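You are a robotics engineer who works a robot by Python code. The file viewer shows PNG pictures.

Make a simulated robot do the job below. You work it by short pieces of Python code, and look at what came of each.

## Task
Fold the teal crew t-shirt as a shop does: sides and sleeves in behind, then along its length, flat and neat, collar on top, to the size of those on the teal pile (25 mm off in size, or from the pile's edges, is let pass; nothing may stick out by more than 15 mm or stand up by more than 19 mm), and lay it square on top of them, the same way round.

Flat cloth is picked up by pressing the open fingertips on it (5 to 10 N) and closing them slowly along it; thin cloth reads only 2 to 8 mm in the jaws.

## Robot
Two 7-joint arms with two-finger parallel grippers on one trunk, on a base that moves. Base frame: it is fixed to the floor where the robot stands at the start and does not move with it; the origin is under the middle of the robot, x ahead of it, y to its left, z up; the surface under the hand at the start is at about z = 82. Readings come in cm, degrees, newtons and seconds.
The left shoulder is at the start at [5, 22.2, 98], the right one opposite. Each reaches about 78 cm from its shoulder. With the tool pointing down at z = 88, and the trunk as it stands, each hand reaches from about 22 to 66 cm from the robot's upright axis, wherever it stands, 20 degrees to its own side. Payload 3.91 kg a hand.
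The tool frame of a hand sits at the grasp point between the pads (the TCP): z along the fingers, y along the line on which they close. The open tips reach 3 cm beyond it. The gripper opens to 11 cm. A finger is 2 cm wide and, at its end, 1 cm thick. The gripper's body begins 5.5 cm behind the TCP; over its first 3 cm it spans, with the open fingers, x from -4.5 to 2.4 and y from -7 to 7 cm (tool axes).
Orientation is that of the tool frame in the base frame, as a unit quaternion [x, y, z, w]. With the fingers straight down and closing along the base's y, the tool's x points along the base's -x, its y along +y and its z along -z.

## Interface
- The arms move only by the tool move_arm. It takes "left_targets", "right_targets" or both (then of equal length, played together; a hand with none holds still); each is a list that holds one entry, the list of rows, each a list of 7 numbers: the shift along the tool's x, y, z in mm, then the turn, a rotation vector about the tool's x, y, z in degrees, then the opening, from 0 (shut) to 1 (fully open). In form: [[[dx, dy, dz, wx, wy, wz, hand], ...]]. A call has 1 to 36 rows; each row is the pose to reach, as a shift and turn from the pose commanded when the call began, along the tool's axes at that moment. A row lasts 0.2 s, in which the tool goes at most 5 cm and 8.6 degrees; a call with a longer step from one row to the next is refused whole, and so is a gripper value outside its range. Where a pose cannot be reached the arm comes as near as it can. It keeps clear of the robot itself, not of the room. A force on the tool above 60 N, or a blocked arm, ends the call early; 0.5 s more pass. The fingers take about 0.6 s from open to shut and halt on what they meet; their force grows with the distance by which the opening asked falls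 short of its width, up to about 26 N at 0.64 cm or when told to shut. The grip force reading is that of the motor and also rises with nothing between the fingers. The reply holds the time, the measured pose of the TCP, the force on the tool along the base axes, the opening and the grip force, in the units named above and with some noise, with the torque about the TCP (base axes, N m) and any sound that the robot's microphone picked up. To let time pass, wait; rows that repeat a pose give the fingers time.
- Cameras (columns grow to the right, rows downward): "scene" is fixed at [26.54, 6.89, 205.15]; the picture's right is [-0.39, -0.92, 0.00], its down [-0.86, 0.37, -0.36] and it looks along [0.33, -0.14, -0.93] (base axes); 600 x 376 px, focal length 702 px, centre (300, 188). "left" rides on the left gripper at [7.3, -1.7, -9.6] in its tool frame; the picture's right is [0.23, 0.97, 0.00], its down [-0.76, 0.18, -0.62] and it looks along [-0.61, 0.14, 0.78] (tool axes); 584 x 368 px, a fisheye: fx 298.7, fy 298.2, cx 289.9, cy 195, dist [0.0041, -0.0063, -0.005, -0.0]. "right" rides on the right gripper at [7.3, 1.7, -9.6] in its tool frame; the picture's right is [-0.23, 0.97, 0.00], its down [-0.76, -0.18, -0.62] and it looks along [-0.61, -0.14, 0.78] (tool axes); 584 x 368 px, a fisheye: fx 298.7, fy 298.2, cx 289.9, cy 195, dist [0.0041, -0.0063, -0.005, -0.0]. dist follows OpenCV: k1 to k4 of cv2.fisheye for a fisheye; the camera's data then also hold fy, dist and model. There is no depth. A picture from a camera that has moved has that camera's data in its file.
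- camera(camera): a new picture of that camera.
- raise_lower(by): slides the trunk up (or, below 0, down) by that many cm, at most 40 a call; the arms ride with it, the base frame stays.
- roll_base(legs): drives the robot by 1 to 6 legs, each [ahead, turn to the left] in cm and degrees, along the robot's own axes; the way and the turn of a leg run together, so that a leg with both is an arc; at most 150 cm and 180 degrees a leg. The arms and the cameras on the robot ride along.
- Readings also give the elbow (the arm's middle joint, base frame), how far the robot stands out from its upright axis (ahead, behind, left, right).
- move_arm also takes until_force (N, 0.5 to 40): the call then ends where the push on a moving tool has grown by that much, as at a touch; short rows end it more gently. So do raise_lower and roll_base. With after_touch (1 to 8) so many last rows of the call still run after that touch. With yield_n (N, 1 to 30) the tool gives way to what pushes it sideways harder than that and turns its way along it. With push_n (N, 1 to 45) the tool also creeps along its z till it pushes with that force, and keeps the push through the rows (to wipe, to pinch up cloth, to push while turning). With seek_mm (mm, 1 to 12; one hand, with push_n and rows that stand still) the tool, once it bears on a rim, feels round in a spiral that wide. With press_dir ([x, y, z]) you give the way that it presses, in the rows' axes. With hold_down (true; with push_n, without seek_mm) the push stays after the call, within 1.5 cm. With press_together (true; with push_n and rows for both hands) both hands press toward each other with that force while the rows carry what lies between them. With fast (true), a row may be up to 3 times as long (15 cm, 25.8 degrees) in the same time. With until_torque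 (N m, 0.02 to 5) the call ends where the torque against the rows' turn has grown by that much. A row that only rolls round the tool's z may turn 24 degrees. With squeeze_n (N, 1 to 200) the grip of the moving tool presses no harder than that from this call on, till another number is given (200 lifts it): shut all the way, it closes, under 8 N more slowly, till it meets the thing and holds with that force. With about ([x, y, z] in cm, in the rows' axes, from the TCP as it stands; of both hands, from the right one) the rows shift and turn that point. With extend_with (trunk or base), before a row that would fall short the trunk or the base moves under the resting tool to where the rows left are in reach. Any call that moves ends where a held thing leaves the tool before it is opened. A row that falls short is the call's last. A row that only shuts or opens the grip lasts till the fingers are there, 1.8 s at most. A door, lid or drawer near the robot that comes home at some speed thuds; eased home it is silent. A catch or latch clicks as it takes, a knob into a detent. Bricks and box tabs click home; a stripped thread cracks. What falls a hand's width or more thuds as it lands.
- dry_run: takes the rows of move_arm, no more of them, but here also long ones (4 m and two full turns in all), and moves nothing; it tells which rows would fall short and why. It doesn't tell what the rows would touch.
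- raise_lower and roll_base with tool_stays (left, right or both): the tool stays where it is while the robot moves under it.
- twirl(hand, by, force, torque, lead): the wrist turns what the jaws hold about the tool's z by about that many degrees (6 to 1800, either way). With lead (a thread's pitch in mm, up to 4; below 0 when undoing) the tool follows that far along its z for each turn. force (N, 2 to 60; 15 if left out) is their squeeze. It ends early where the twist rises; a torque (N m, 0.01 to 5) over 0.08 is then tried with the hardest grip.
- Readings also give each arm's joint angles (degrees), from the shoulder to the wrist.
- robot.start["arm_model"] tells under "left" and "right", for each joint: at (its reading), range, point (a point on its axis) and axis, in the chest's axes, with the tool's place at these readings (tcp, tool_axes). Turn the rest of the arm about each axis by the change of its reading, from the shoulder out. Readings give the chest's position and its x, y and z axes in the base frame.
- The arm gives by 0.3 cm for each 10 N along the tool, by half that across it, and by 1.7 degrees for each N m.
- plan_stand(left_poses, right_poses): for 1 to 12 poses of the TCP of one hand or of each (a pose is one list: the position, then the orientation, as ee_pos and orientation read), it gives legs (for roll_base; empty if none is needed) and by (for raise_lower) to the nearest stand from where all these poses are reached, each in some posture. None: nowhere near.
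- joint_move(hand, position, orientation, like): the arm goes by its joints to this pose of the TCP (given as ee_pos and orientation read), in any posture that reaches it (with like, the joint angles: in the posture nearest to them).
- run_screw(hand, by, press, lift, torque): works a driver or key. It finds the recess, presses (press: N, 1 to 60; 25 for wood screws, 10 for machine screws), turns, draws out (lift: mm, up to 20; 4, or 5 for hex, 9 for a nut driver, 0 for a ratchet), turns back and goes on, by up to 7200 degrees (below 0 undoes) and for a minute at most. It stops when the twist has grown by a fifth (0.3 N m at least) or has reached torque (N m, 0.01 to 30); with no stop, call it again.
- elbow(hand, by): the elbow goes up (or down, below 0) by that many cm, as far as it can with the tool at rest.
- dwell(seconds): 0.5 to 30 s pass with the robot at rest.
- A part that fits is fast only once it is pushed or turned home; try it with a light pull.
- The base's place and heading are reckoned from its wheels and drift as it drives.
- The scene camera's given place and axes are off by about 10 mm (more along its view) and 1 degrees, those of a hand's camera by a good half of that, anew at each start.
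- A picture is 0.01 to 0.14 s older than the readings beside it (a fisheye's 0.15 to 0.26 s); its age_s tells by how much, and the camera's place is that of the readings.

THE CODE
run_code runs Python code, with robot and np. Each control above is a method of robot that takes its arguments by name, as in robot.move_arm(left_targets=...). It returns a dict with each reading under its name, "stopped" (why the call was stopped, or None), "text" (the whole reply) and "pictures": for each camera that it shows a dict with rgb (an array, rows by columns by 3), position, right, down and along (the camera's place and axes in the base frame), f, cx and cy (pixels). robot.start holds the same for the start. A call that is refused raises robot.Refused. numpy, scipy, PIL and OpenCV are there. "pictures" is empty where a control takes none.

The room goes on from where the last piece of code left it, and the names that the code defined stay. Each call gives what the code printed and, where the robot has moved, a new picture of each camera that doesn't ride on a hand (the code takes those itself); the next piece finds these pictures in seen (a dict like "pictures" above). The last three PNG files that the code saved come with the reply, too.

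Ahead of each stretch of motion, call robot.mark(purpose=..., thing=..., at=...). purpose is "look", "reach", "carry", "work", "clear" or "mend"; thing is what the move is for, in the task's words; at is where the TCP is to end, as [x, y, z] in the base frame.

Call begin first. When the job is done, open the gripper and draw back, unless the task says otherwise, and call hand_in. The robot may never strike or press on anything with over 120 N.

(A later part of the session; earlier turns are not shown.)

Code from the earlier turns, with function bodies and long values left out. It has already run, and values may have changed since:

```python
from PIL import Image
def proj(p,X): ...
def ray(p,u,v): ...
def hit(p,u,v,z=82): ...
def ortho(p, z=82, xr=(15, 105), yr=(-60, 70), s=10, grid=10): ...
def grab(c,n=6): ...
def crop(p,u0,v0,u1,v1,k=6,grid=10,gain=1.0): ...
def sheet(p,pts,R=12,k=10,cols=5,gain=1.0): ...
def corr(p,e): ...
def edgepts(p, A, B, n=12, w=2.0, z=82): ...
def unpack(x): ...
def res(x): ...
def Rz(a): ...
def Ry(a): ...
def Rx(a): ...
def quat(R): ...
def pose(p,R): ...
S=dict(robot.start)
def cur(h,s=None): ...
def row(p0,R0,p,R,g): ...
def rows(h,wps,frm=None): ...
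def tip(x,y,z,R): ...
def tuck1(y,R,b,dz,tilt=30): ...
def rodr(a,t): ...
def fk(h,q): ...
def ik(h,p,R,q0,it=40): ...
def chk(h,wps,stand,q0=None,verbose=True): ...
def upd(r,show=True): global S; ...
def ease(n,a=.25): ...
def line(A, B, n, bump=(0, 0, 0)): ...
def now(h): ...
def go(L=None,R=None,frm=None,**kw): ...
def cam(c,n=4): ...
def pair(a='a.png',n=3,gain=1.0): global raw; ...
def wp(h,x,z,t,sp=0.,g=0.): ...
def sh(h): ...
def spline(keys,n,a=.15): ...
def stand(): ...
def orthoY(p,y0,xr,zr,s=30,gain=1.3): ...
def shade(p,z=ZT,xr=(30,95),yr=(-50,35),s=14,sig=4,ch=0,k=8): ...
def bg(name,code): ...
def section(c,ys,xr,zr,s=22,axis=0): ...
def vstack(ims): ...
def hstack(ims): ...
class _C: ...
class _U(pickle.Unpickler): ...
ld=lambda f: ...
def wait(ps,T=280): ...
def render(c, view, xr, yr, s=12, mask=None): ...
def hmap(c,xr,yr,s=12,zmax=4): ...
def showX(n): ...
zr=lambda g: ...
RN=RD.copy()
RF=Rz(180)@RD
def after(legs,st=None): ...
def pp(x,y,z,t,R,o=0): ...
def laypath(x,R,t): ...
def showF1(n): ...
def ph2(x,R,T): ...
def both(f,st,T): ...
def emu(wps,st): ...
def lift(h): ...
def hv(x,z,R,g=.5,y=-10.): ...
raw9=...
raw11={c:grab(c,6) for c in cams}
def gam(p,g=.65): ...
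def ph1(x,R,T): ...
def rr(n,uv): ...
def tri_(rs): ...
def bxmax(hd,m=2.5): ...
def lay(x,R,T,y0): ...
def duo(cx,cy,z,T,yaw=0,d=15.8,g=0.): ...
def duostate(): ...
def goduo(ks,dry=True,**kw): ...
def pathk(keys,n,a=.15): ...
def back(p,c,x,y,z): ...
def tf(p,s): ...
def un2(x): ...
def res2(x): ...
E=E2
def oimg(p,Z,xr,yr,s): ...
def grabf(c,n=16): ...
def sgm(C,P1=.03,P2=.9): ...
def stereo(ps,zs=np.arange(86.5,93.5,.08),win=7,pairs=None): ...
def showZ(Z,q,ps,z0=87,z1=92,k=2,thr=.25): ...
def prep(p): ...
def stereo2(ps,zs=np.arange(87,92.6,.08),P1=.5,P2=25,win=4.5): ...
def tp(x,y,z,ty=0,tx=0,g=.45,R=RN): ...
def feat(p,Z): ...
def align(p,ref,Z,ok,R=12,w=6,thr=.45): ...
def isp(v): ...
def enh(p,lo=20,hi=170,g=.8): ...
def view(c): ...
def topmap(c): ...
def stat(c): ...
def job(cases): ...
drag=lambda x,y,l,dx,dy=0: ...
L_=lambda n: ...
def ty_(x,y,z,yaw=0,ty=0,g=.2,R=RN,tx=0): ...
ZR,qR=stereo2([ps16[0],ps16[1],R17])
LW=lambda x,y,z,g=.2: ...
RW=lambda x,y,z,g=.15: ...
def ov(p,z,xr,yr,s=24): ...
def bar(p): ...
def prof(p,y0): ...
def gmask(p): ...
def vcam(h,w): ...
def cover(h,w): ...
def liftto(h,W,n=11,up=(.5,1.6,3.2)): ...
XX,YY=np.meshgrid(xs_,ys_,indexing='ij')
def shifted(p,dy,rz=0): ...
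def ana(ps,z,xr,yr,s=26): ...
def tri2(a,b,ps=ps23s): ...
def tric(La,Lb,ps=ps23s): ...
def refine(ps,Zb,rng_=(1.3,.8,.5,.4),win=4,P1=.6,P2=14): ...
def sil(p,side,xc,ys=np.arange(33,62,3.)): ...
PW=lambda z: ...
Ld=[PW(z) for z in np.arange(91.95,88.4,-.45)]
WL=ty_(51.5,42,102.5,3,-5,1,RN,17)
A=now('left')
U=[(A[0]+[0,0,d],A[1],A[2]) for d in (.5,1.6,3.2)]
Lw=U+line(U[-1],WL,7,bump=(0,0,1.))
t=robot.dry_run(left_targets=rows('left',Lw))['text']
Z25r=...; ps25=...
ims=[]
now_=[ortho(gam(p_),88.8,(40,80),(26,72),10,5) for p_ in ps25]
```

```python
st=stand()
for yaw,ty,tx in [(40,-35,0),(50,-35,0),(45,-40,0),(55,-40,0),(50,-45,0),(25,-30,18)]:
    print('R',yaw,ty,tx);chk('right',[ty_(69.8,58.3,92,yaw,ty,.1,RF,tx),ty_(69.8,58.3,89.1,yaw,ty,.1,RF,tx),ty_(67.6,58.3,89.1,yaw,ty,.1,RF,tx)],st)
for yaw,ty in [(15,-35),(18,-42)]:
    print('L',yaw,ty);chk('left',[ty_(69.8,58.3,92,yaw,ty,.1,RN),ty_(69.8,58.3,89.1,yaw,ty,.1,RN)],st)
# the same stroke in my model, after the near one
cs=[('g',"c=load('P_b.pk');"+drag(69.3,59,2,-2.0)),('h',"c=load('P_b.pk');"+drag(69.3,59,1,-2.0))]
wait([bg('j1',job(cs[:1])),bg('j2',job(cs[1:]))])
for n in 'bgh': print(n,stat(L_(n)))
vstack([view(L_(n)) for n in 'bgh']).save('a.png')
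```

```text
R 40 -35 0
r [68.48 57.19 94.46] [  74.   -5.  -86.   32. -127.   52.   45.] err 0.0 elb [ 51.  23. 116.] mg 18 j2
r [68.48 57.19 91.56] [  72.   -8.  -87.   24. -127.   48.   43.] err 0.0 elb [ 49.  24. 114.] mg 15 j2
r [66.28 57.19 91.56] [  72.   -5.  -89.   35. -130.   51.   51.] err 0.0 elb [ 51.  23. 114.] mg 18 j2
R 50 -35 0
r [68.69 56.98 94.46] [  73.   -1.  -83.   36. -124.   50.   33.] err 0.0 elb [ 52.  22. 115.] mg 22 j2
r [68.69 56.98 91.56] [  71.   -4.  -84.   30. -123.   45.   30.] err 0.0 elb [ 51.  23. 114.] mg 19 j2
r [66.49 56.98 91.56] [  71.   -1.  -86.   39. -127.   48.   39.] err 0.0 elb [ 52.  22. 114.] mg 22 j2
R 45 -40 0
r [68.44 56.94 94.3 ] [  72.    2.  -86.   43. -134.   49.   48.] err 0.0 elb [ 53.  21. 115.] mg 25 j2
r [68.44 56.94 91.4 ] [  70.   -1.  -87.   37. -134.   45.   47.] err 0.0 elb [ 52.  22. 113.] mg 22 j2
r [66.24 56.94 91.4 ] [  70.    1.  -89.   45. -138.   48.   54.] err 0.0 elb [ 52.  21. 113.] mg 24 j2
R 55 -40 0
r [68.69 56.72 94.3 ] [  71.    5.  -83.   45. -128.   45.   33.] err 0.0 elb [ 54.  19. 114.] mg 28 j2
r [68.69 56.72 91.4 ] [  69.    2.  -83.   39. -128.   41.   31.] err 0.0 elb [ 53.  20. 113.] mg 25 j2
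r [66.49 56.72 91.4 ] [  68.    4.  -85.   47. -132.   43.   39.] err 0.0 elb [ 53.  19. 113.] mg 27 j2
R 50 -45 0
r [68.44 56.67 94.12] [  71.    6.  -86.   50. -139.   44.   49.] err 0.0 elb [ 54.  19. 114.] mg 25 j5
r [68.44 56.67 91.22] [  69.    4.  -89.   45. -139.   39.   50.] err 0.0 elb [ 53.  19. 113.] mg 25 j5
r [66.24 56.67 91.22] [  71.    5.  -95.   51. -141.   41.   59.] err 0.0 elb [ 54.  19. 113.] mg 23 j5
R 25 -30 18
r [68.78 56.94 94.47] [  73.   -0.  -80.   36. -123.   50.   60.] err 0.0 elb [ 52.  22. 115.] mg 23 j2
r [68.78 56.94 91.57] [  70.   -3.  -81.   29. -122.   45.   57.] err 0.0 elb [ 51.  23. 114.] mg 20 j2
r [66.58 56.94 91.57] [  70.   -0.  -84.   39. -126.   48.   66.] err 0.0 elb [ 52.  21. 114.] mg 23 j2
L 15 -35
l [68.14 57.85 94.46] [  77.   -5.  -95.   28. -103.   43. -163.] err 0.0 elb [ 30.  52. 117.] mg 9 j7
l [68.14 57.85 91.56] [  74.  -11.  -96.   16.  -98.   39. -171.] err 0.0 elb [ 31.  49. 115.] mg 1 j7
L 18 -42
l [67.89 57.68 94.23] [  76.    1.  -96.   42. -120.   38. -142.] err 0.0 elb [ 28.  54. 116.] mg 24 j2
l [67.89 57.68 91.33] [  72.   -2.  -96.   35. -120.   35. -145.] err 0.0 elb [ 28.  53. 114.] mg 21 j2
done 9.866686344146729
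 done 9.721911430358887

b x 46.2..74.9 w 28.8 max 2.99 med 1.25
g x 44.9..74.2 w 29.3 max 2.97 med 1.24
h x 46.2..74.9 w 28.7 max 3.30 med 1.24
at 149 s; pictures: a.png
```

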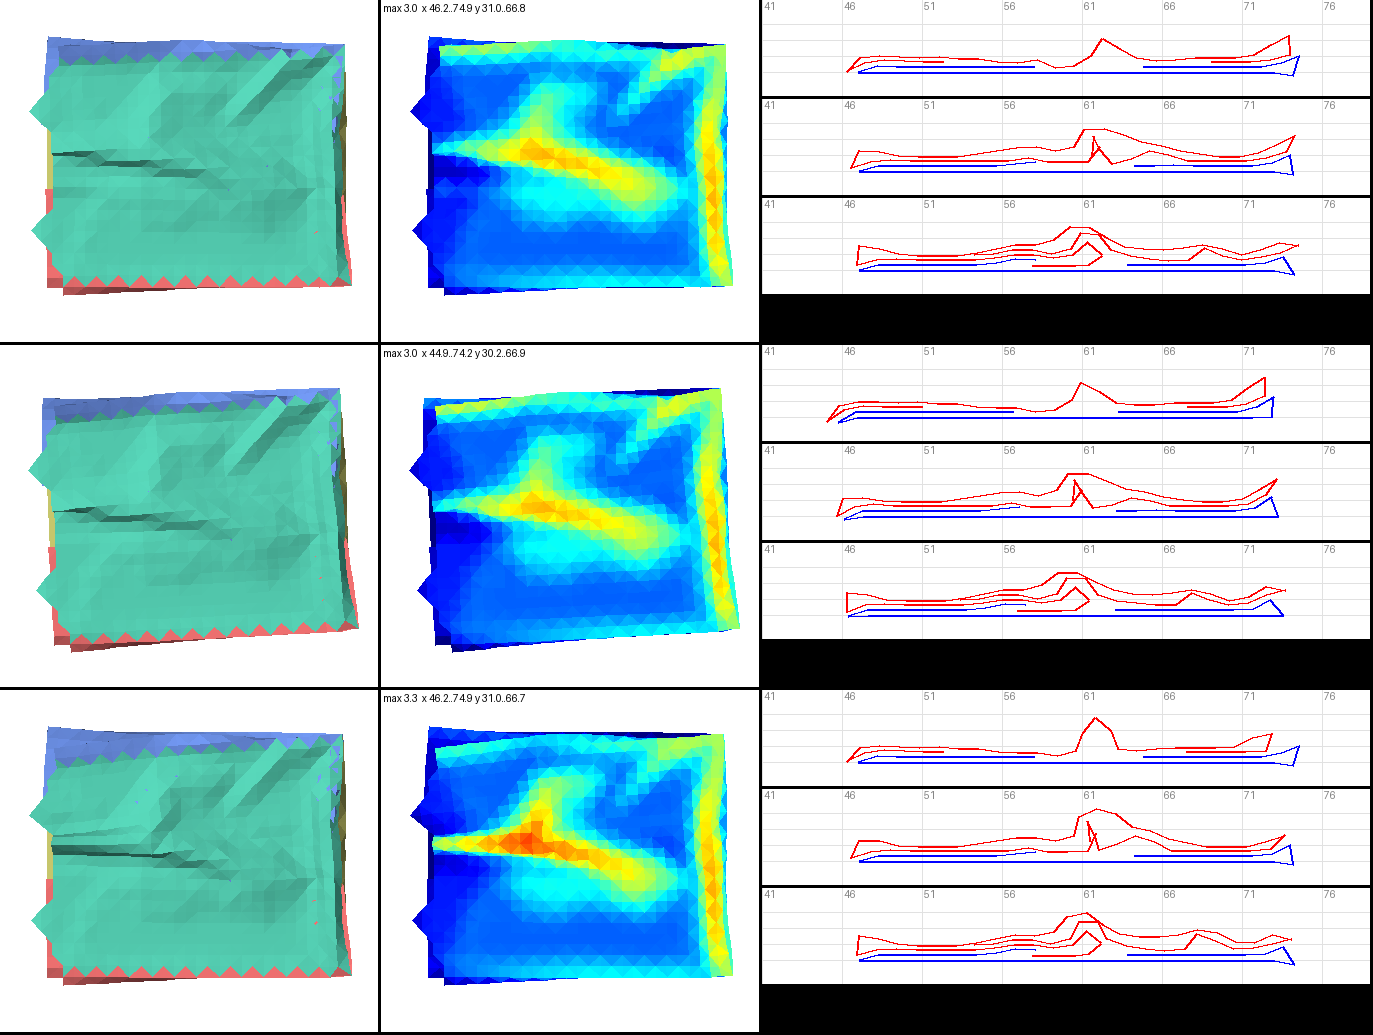

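```python
FW=lambda x,z:ty_(x,58.7,z,47,-38,.15,RF)
WL2=ty_(41,50,101.5,10,-16,1,RN,8)
Rw=line(now('right'),FW(70.05,91.4),12,bump=(1.5,0,2.5));Lw=line(now('left'),WL2,8);Lw+= [Lw[-1]]*4
Rd=[FW(70.05,z) for z in np.arange(90.95,88.3,-.45)]
chk('right',Rw[2::3]+[Rd[-1]],stand());chk('left',[WL2],stand())
t=robot.dry_run(left_targets=rows('left',Lw+[Lw[-1]]*len(Rd)),right_targets=rows('right',Rw+Rd))['text'];print(t)
if 'every row' in t:
    robot.mark(purpose='reach',thing='teal crew t-shirt (far shoulder)',at=list(Rw[-1][0].round(1)))
    go(Lw,Rw)
    V26={c:corr(grabf(c,12),E[c]) for c in ['left','right']}
    print([V26[c]['position'].round(1) for c in V26])
    hstack([Image.fromarray(gam(V26[c])['rgb']).resize((876,552),Image.BICUBIC) for c in V26]).save('a.png')
    hstack([ov(V26['left'],88.7,(42,62),(46,72)),ov(V26['right'],90,(60,80),(46,72))]).save('b.png')
```

```text
r [ 70.92  41.21 103.33] [ 76.  29. -69.  65. -99.  79.  59.] err 0.0 elb [ 60.   8. 118.] mg 36 j6
r [ 71.12  47.66 101.25] [  77.   19.  -74.   58. -110.   69.   50.] err 0.0 elb [ 58.  14. 118.] mg 42 j2
r [69.82 54.12 96.68] [  75.    7.  -82.   47. -122.   56.   44.] err 0.0 elb [ 55.  19. 116.] mg 30 j2
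r [68.79 57.35 93.76] [  73.   -1.  -86.   36. -128.   47.   40.] err 0.0 elb [ 52.  22. 115.] mg 22 j2
r [68.79 57.35 91.06] [  70.   -4.  -86.   30. -127.   43.   38.] err 0.0 elb [ 51.  23. 114.] mg 19 j2
l [ 40.26  49.46 104.36] [  94.   36.  -97.  121. -107.   83. -122.] err 0.0 elb [ 15.  66. 125.] mg 23 j4
every row is in reach
t 152.0 stopped None base [13.72, 17.53, 37.3] chest [13.55, 17.34, 123.51]
  left [40.25, 49.47, 104.28] z-axis [ 0.25  0.18 -0.95] F [0.8, -2.1, -1.1] w 11.0 gf 0.1 q [94.0, 35.5, -96.7, 120.6, -107.3, 83.2, -121.5]
  right [68.7, 57.37, 93.82] z-axis [ 0.42  0.45 -0.79] F [-1.0, 0.0, 1.4] w 1.83 gf 0.1 q [72.8, -1.4, -86.0, 36.5, -127.5, 47.0, 39.6]
   ["left joints allow a turn about the tool's z of: [50.0, -310.0]", "right joints allow a turn about the tool's z of: [140.0, -220.0]", 'stops so far: 1']
[array([ 31.4,  45.6, 111.1]), array([ 70.4,  55.7, 106.5])]
at 152 s; pictures: scene, a.png, b.png
```

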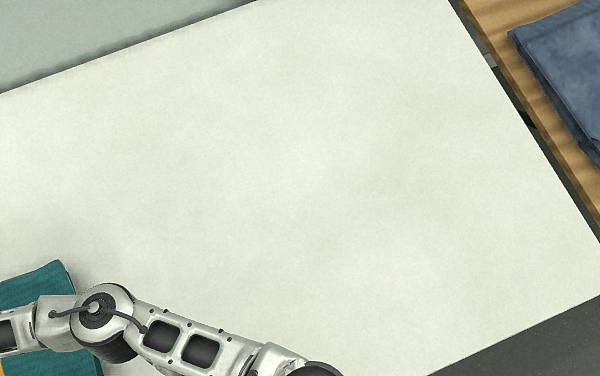

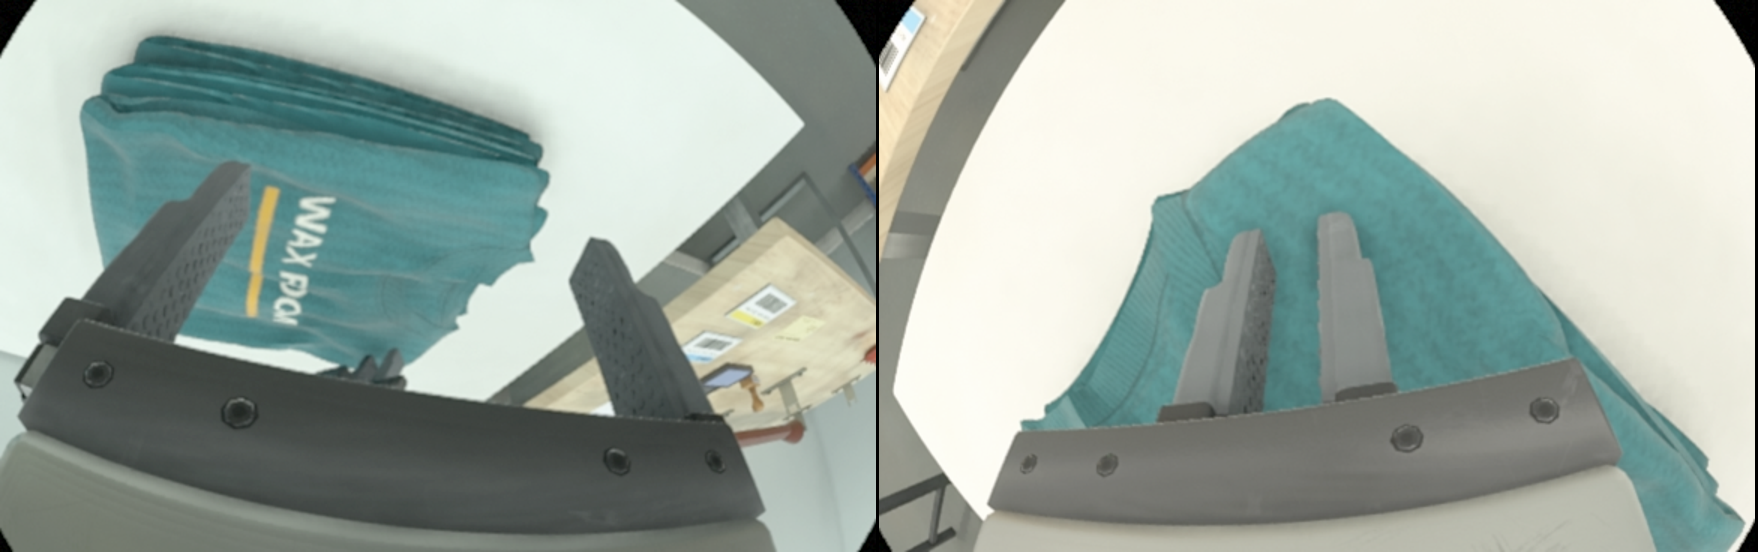

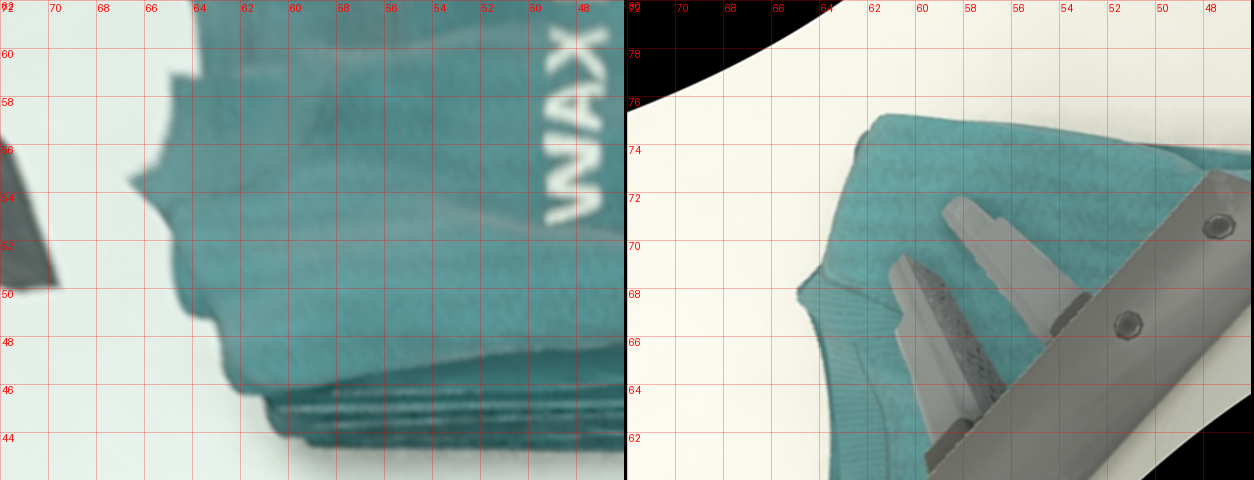

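```python
robot.mark(purpose='work',thing='teal crew t-shirt (draw the far shoulder in line with the pile)',at=[67.1,57.4,91.5])
p0,R0=cur('right')
r=go(None,[(p0+[0,0,-d],R0,.15) for d in np.arange(.45,3.2,.45)],until_force=5.5)
p1,R1=cur('right');print('tip',p1+3*R1[:,2],S['right_wrist_force'])
if p1[2]<92.3:
    r=go(None,[(p1+[-1.7*s,0,0],R1,.15) for s in ease(6)],push_n=5,press_dir=[float(v) for v in R1.T@np.array([0,0,-1.])])
V27={c:corr(grabf(c,12),E[c]) for c in ['left','right']}
hstack([Image.fromarray(gam(V27[c])['rgb']).resize((876,552),Image.BICUBIC) for c in V27]).save('a.png')
hstack([ov(V27['left'],88.7,(42,62),(46,72)),ov(V27['right'],90,(60,80),(46,72))]).save('b.png');print(V27['right']['position'])
```

```text
t 153.9 stopped stopped in row 7 (right hand): the force on the tool changed by as much as was asked; the commanded pose now lies on the row's line, as far along as the tool got base [13.72, 17.53, 37.3] chest [13.5, 17.29, 123.5]
  left [40.21, 49.42, 104.29] z-axis [ 0.25  0.18 -0.95] F [-0.2, -1.7, -0.8] w 11.0 gf 0.0 q [94.0, 35.5, -96.7, 120.6, -107.3, 83.2, -121.5]
  right [68.76, 57.36, 91.76] z-axis [ 0.42  0.45 -0.79] F [0.5, -1.5, 3.7] w 1.55 gf 0.1 q [70.9, -3.8, -86.1, 30.9, -127.1, 43.6, 37.5]
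   ["right joints allow a turn about the tool's z of: [140.0, -210.0]", 'stops so far: 1', "stopped in row 7 (right hand): the force on the tool changed by as much as was asked; the commanded pose now lies on the row's line, as far along as the tool got"]
tip [70.01 58.72 89.39] [0.5, -1.5, 3.7]
t 155.5 stopped None base [13.72, 17.53, 37.3] chest [13.55, 17.31, 123.51]
  left [40.25, 49.44, 104.28] z-axis [ 0.25  0.18 -0.95] F [-0.1, -1.6, -0.8] w 11.0 gf 0.1 q [94.0, 35.5, -96.7, 120.7, -107.3, 83.2, -121.5]
  right [67.03, 57.35, 91.7] z-axis [ 0.42  0.45 -0.79] F [2.7, -0.1, 5.0] w 1.52 gf 0.3 q [70.7, -1.5, -87.7, 38.6, -130.8, 46.1, 44.4]
   ["right joints allow a turn about the tool's z of: [140.0, -220.0]", 'stops so far: 1']
[ 68.73  55.68 104.36]
at 156 s; pictures: scene, a.png, b.png
```

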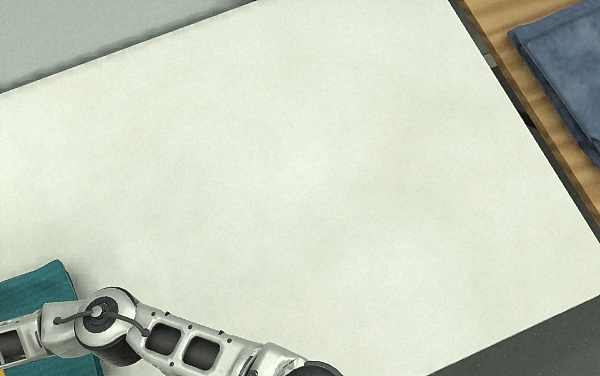

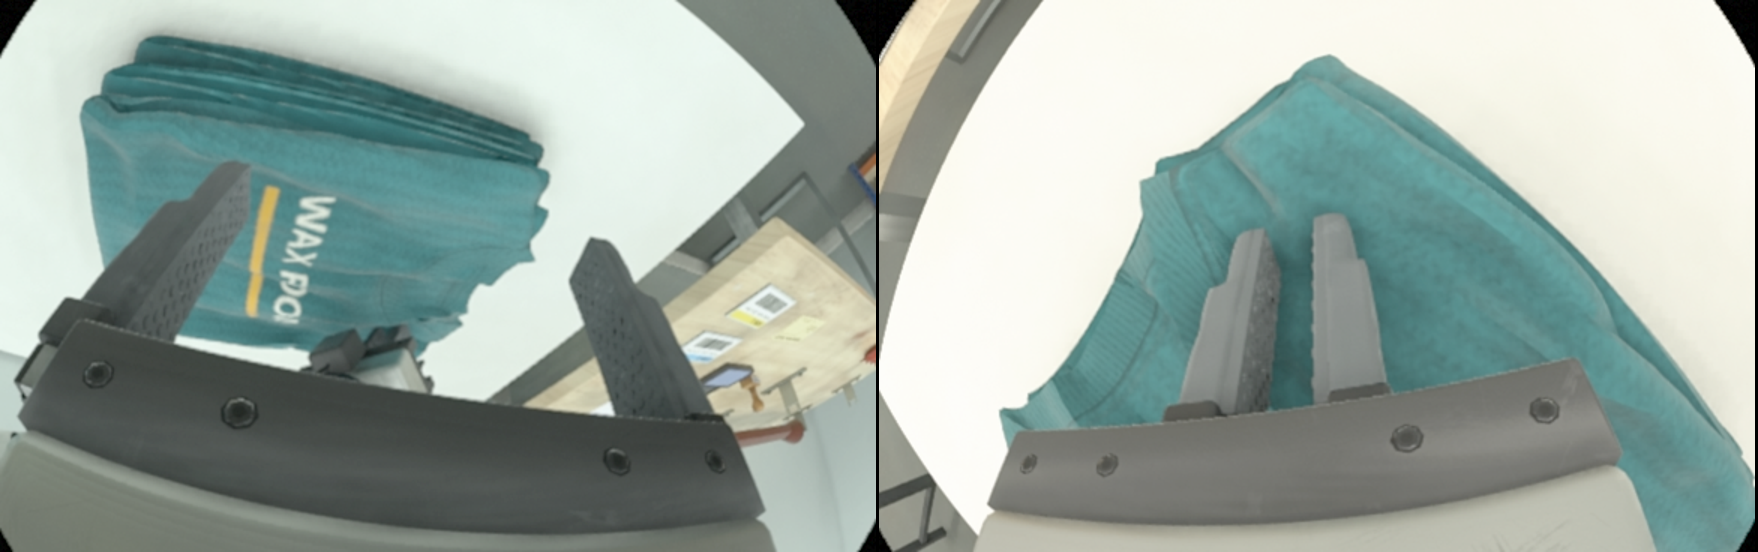

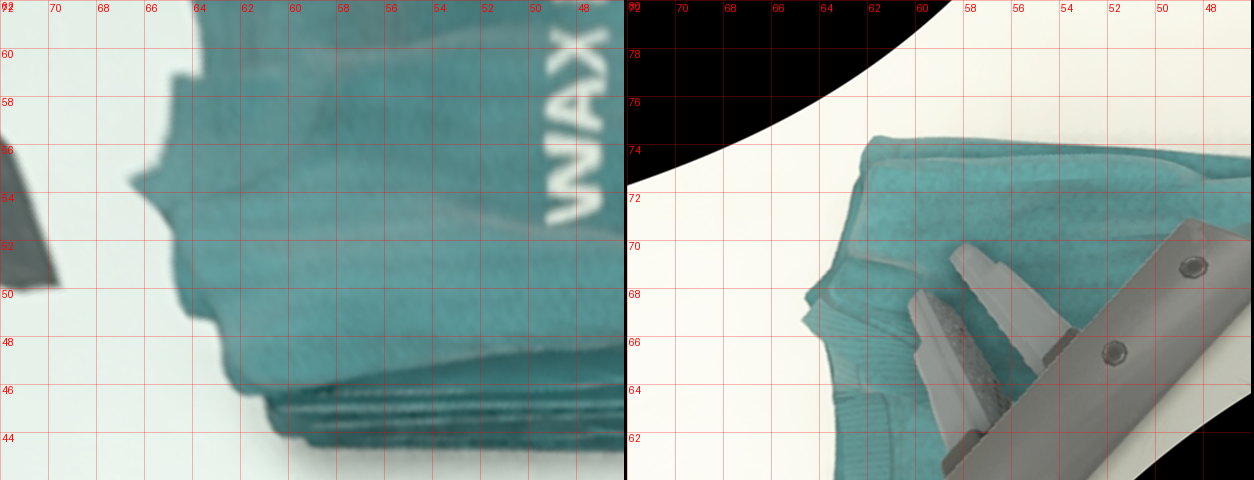

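```python
WR=ty_(70,39,101,3,6,1,RF,22);WL=ty_(51,42,102.5,3,-5,1,RN,17)
A=now('right');U=[(A[0]+[0,0,d],A[1],A[2]) for d in (.5,1.6,3.2)];Rw=U+line(U[-1],WR,12,bump=(1.5,0,2.))
Lw=[now('left')]*8+line(now('left'),WL,7)
t=robot.dry_run(left_targets=rows('left',Lw),right_targets=rows('right',Rw))['text'];print(t)
if 'every row' in t:
    robot.mark(purpose='clear',thing='teal crew t-shirt',at=list(WR[0].round(1)))
    go(Lw,Rw)
    ps28=[corr(grabf(c,24),E[c]) for c in ['left','right']]
    hstack([Image.fromarray(gam(p_)['rgb']).resize((876,552),Image.BICUBIC) for p_ in ps28]).save('a.png')
    ps28s=[ps28[0],shifted(ps28[1],-.06)]
    Z28,q28=stereo2(ps28s,zs=np.arange(87.5,92.8,.08))
    Z28r,q28r=refine(ps28s,np.clip(Z25r,89,91.3))
    hstack([showZ(Z28,q28,None,88,92,k=2,thr=.2),showZ(Z28r,q28r,None,88,92,k=2,thr=.2)]).save('b.png')
    hstack([ortho(gam(p_),89.5,(40,80),(26,72),18,5) for p_ in ps28]).save('c.png')
```

```text
every row is in reach
t 159.3 stopped None base [13.71, 17.53, 37.3] chest [13.56, 17.33, 123.51]
  left [50.82, 41.1, 105.34] z-axis [ 0.07  0.3  -0.95] F [-1.3, 0.4, 0.2] w 11.0 gf 0.0 q [95.8, 1.5, -96.7, 86.4, -98.6, 93.9, -130.4]
  right [70.24, 37.9, 103.59] z-axis [-0.12  0.37 -0.92] F [-0.3, -0.8, 2.1] w 10.79 gf 0.2 q [73.6, 35.1, -65.5, 70.0, -92.9, 81.2, 64.0]
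   ["left joints allow a turn about the tool's z of: [40.0, -310.0]", "right joints allow a turn about the tool's z of: [110.0, -230.0]", 'stops so far: 1']
at 159 s; pictures: scene, a.png, b.png, c.png
```

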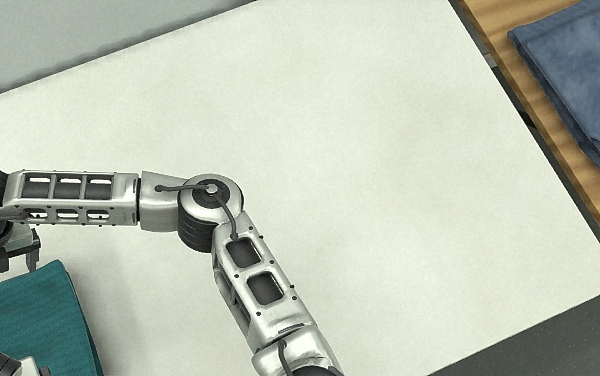

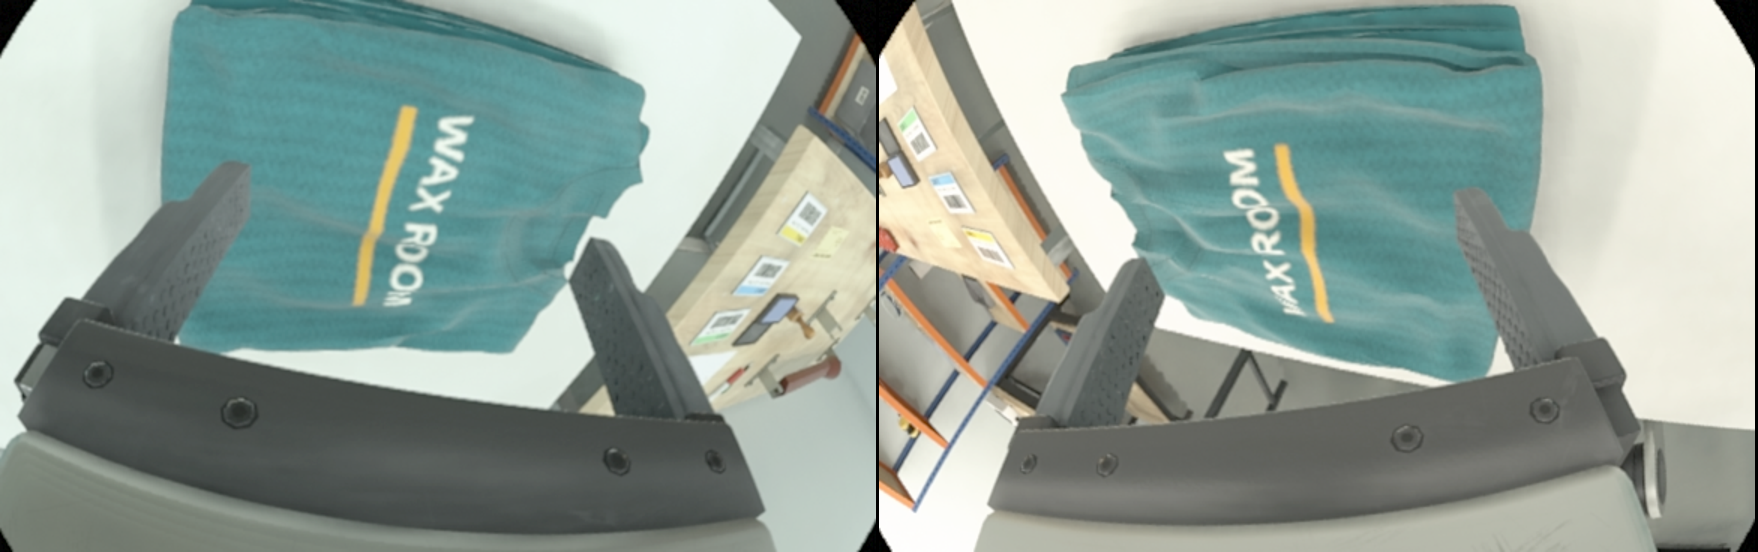

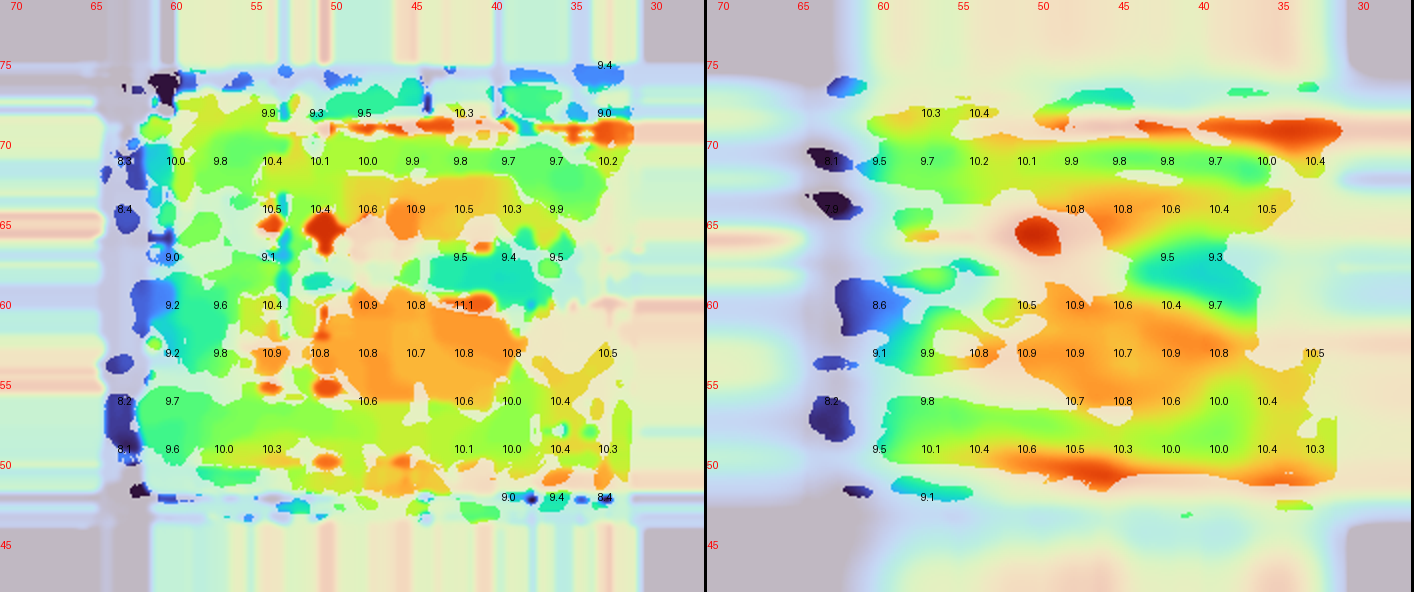

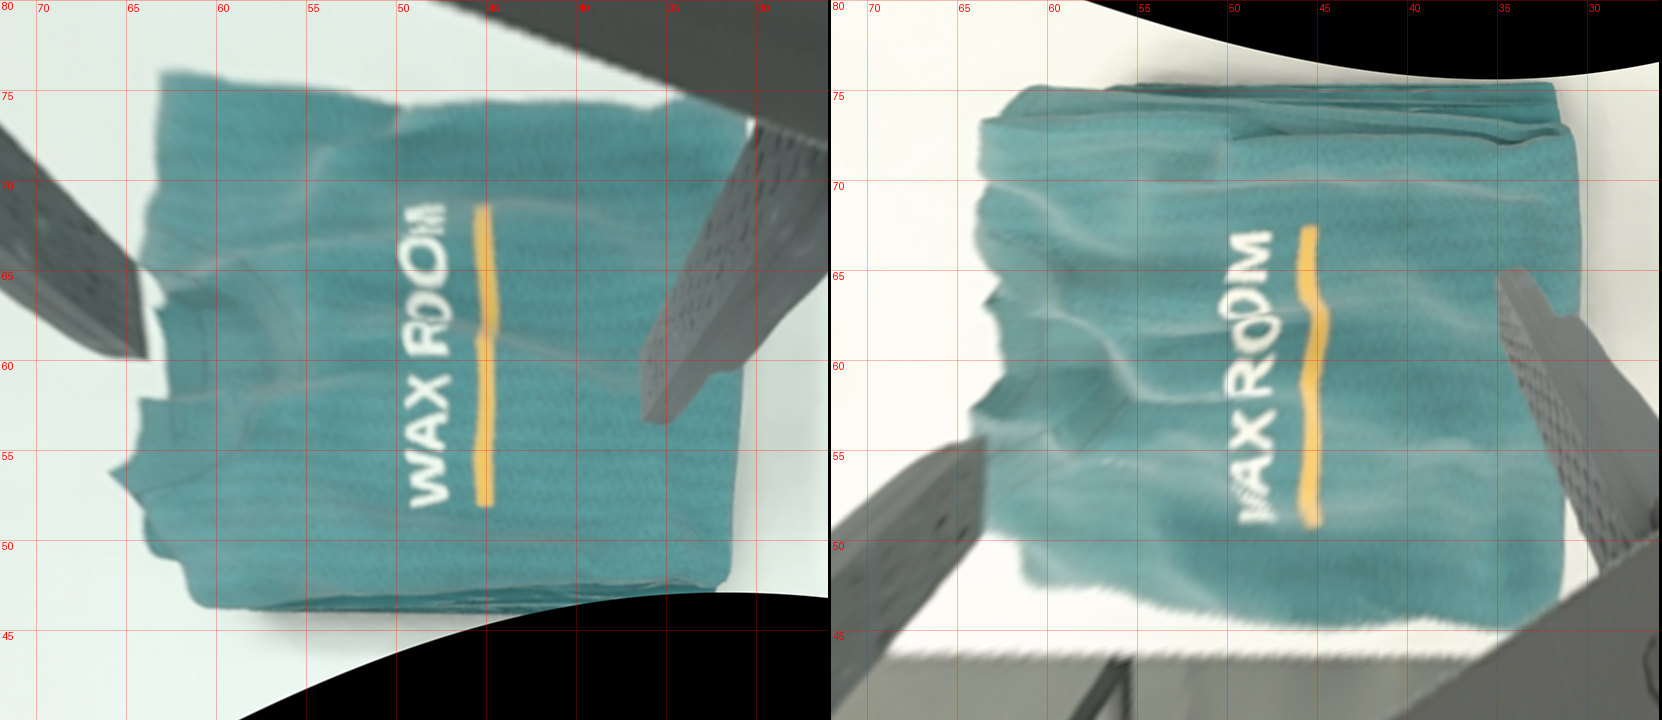

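```python
hstack([crop(enh(ps28[1]),110,20,250,110,7,10),crop(enh(V27['right']),220,25,340,115,7,10)]).save('a.png')
hstack([ov(enh(V27['right']),88.6,(68,78),(48,68),40),ov(enh(ps28[1]),88.6,(68,78),(48,68),40)]).save('b.png')
hstack([ov(enh(V26['right']),88.6,(68,78),(48,68),40),ov(enh(ps25[1]),88.6,(68,78),(48,68),40)]).save('c.png')
print(ps28[1]['position'],V27['right']['position'])
```

```text
[ 79.29  32.57 111.11] [ 68.73  55.68 104.36]
at 159 s; pictures: a.png, b.png, c.png
```

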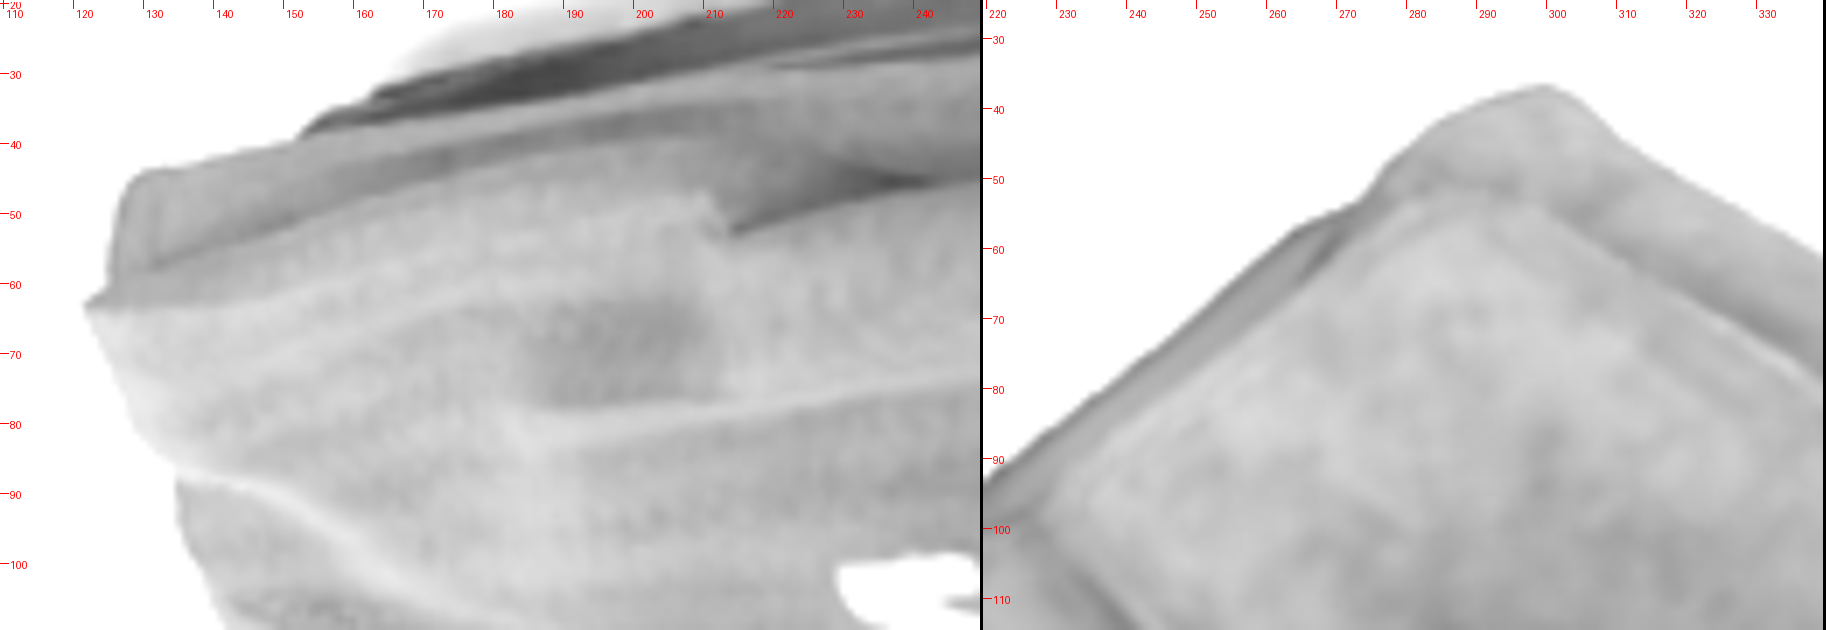

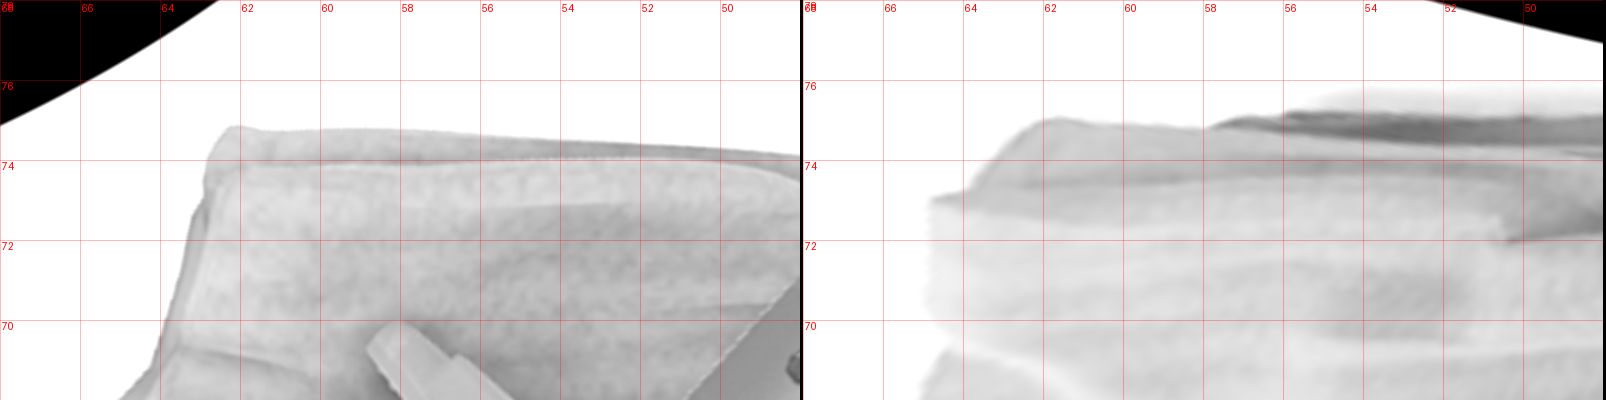

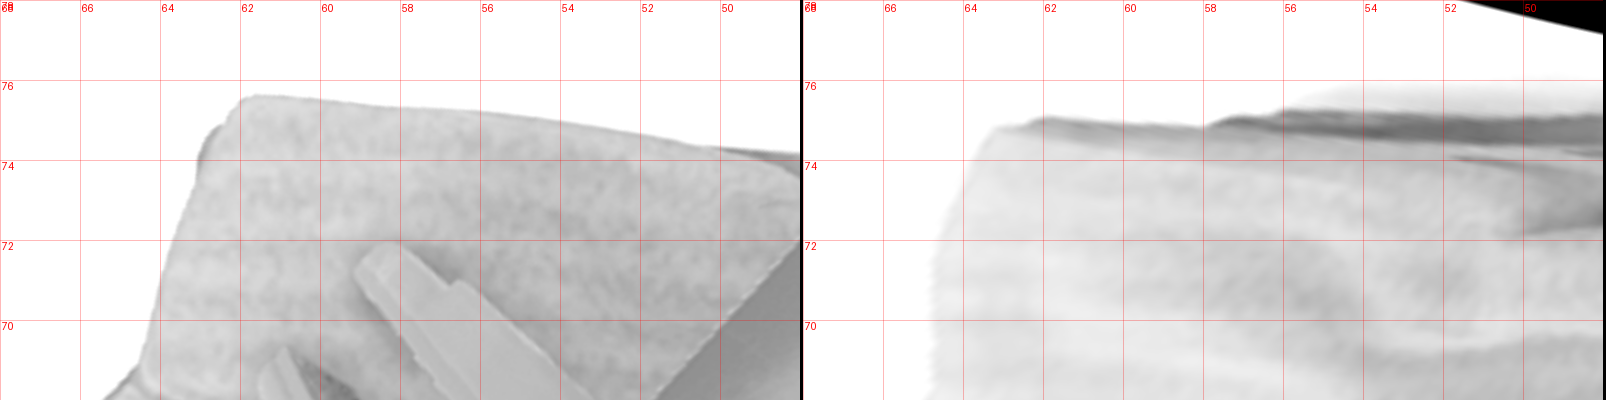

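```python
FW=lambda x,z:ty_(x,58.9,z,48,-40,.15,RF)
WL2=ty_(42.5,43,102.5,5,-15,1,RN,16)
Rw=line(now('right'),FW(71.2,91.8),12,bump=(1.5,0,2.5));Lw=line(now('left'),WL2,6);Lw+= [Lw[-1]]*6
Rd=[FW(71.2,z) for z in np.arange(91.35,88.3,-.45)]
chk('right',[Rw[-1],Rd[-1],FW(72,89.3)],stand())
t=robot.dry_run(left_targets=rows('left',Lw+[Lw[-1]]*(len(Rd)+1)),right_targets=rows('right',Rw+Rd+[FW(72,89.3)]))['text'];print(t)
if 'every row' in t:
    robot.mark(purpose='mend',thing='teal crew t-shirt (ease the far shoulder back over the hem corner)',at=list(FW(71.8,89.4)[0].round(1)))
    go(Lw,Rw)
    p0,R0=cur('right')
    r=go(None,[(p0+[0,0,-d],R0,.15) for d in np.arange(.45,3.3,.45)],until_force=5.5)
    p1,R1=cur('right');print('tip',p1+3*R1[:,2],S['right_wrist_force'])
    V29={c:corr(grabf(c,12),E[c]) for c in ['left','right']}
    hstack([Image.fromarray(gam(V29[c])['rgb']).resize((876,552),Image.BICUBIC) for c in V29]).save('a.png')
    hstack([ov(enh(V29['right']),z,(68,78),(48,68),40) for z in (88.5,89.4)]).save('b.png');print(V29['right']['position'])
```

```text
r [69.91 57.47 94.1 ] [  72.   -1.  -84.   35. -129.   44.   38.] err 0.0 elb [ 52.  22. 115.] mg 22 j2
r [69.91 57.47 90.95] [  70.   -5.  -85.   26. -128.   39.   34.] err 0.0 elb [ 50.  23. 113.] mg 18 j2
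r [70.71 57.47 91.6 ] [  71.   -6.  -84.   23. -125.   39.   31.] err 0.0 elb [ 50.  24. 114.] mg 17 j2
every row is in reach
t 162.2 stopped None base [13.72, 17.53, 37.3] chest [13.56, 17.32, 123.51]
  left [41.77, 42.13, 105.23] z-axis [ 0.24  0.29 -0.93] F [1.0, -1.1, -0.1] w 11.0 gf 0.1 q [97.0, 18.0, -97.6, 119.0, -106.7, 91.0, -112.8]
  right [69.85, 57.38, 94.03] z-axis [ 0.43  0.48 -0.77] F [-0.6, 0.0, 1.6] w 1.8 gf 0.1 q [72.5, -0.9, -85.3, 35.4, -128.2, 44.1, 37.9]
   ["left joints allow a turn about the tool's z of: [60.0, -290.0]", "right joints allow a turn about the tool's z of: [150.0, -210.0]", 'stops so far: 1']
t 164.3 stopped stopped in row 7 (right hand): the force on the tool changed by as much as was asked; the commanded pose now lies on the row's line, as far along as the tool got base [13.71, 17.53, 37.3] chest [13.51, 17.29, 123.5]
  left [41.72, 42.11, 105.25] z-axis [ 0.24  0.29 -0.93] F [0.1, -1.1, -0.7] w 11.0 gf 0.0 q [97.0, 18.0, -97.6, 119.0, -106.7, 91.0, -112.8]
  right [69.91, 57.45, 91.72] z-axis [ 0.43  0.48 -0.76] F [0.1, 0.3, 4.1] w 1.49 gf 0.2 q [70.5, -4.3, -85.2, 28.0, -127.3, 40.1, 34.8]
   ["right joints allow a turn about the tool's z of: [150.0, -210.0]", 'stops so far: 1', "stopped in row 7 (right hand): the force on the tool changed by as much as was asked; the commanded pose now lies on the row's line, as far along as the tool got"]
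tip [71.21 58.88 89.43] [0.1, 0.3, 4.1]
[ 71.31  55.49 104.38]
at 164 s; pictures: scene, a.png, b.png
```

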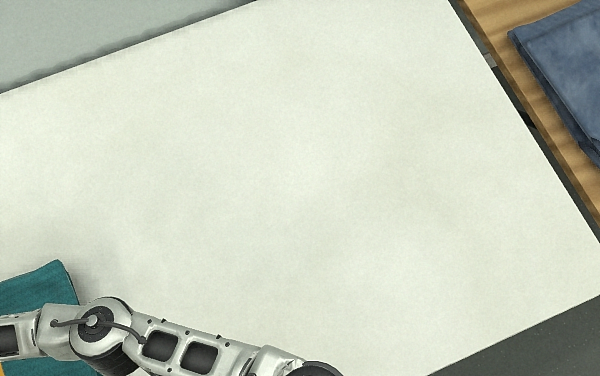

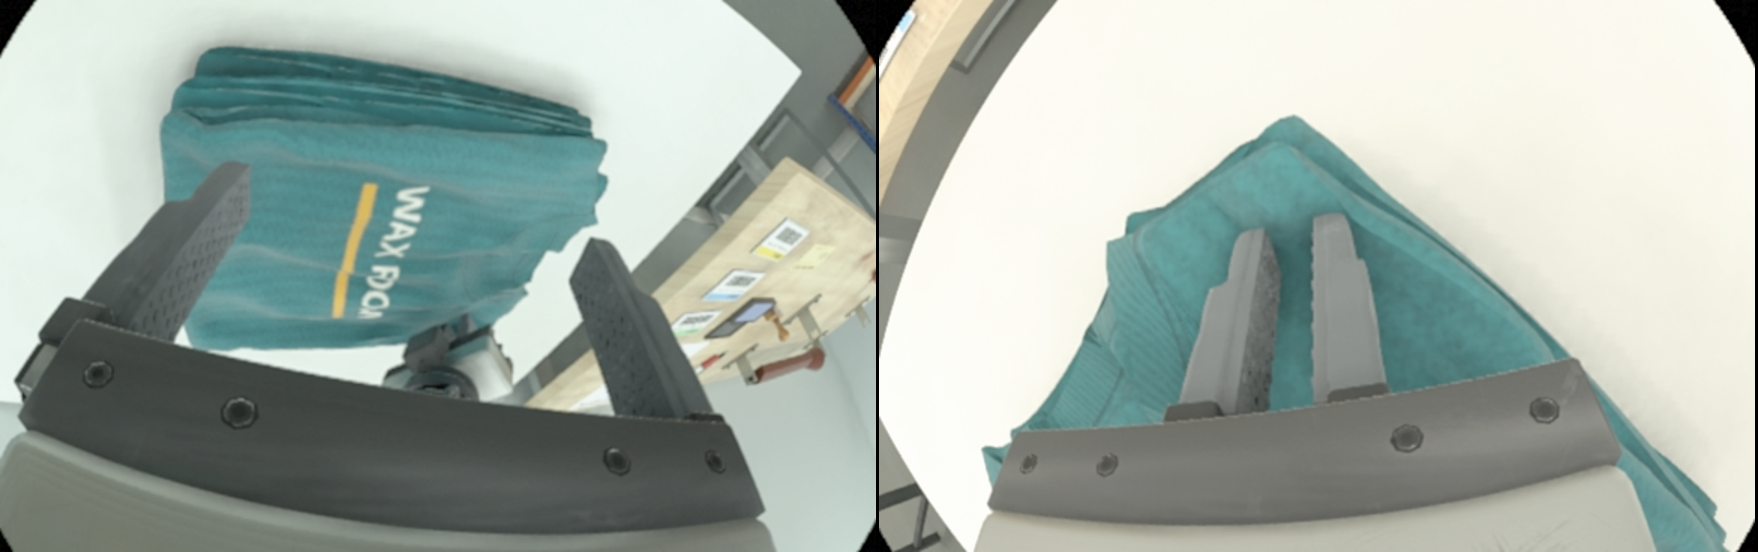

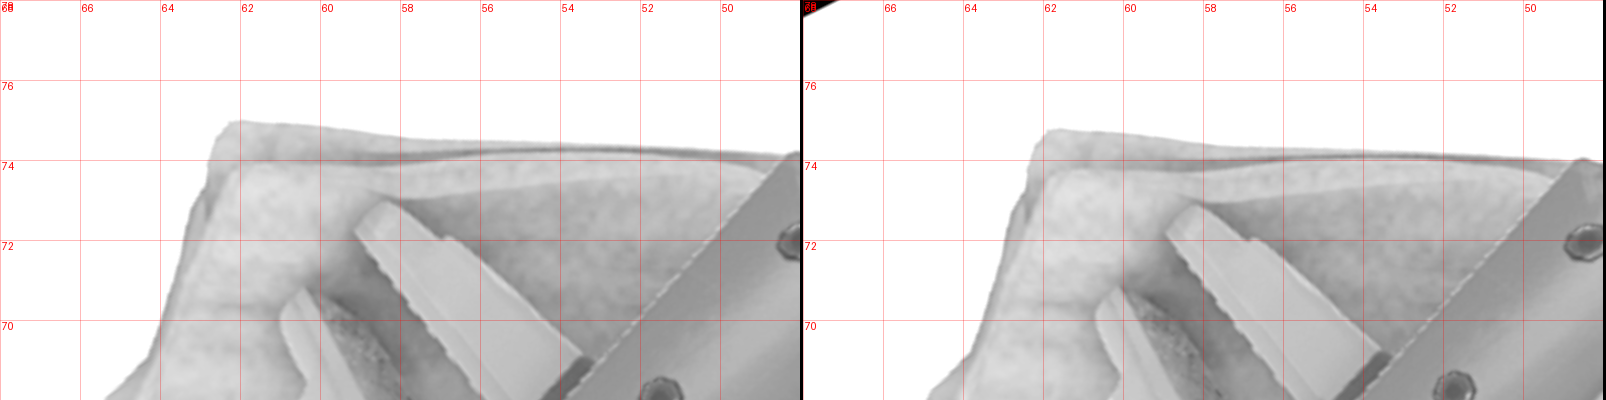

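```python
p1,R1=cur('right')
r=go(None,[(p1+[.8*s,0,0],R1,.15) for s in ease(4)],push_n=4,press_dir=[float(v) for v in R1.T@np.array([0,0,-1.])])
V30={c:corr(grabf(c,12),E[c]) for c in ['left','right']}
hstack([Image.fromarray(gam(V30[c])['rgb']).resize((876,552),Image.BICUBIC) for c in V30]).save('a.png')
hstack([ov(enh(V30['right']),z,(68,78),(48,68),40) for z in (88.5,89.4)]).save('b.png');print(V30['right']['position'])
```

```text
t 165.4 stopped None base [13.71, 17.53, 37.3] chest [13.52, 17.31, 123.51]
  left [41.73, 42.13, 105.25] z-axis [ 0.24  0.29 -0.93] F [0.2, -1.1, -0.8] w 11.0 gf 0.0 q [97.0, 18.0, -97.6, 119.0, -106.7, 91.0, -112.8]
  right [70.55, 57.45, 91.7] z-axis [ 0.43  0.48 -0.77] F [-0.8, -0.3, 4.1] w 1.49 gf 0.0 q [70.6, -5.7, -84.1, 24.0, -125.1, 38.9, 30.9]
   ["right joints allow a turn about the tool's z of: [150.0, -200.0]", 'stops so far: 1']
[ 71.99  55.46 104.35]
at 166 s; pictures: scene, a.png, b.png
```

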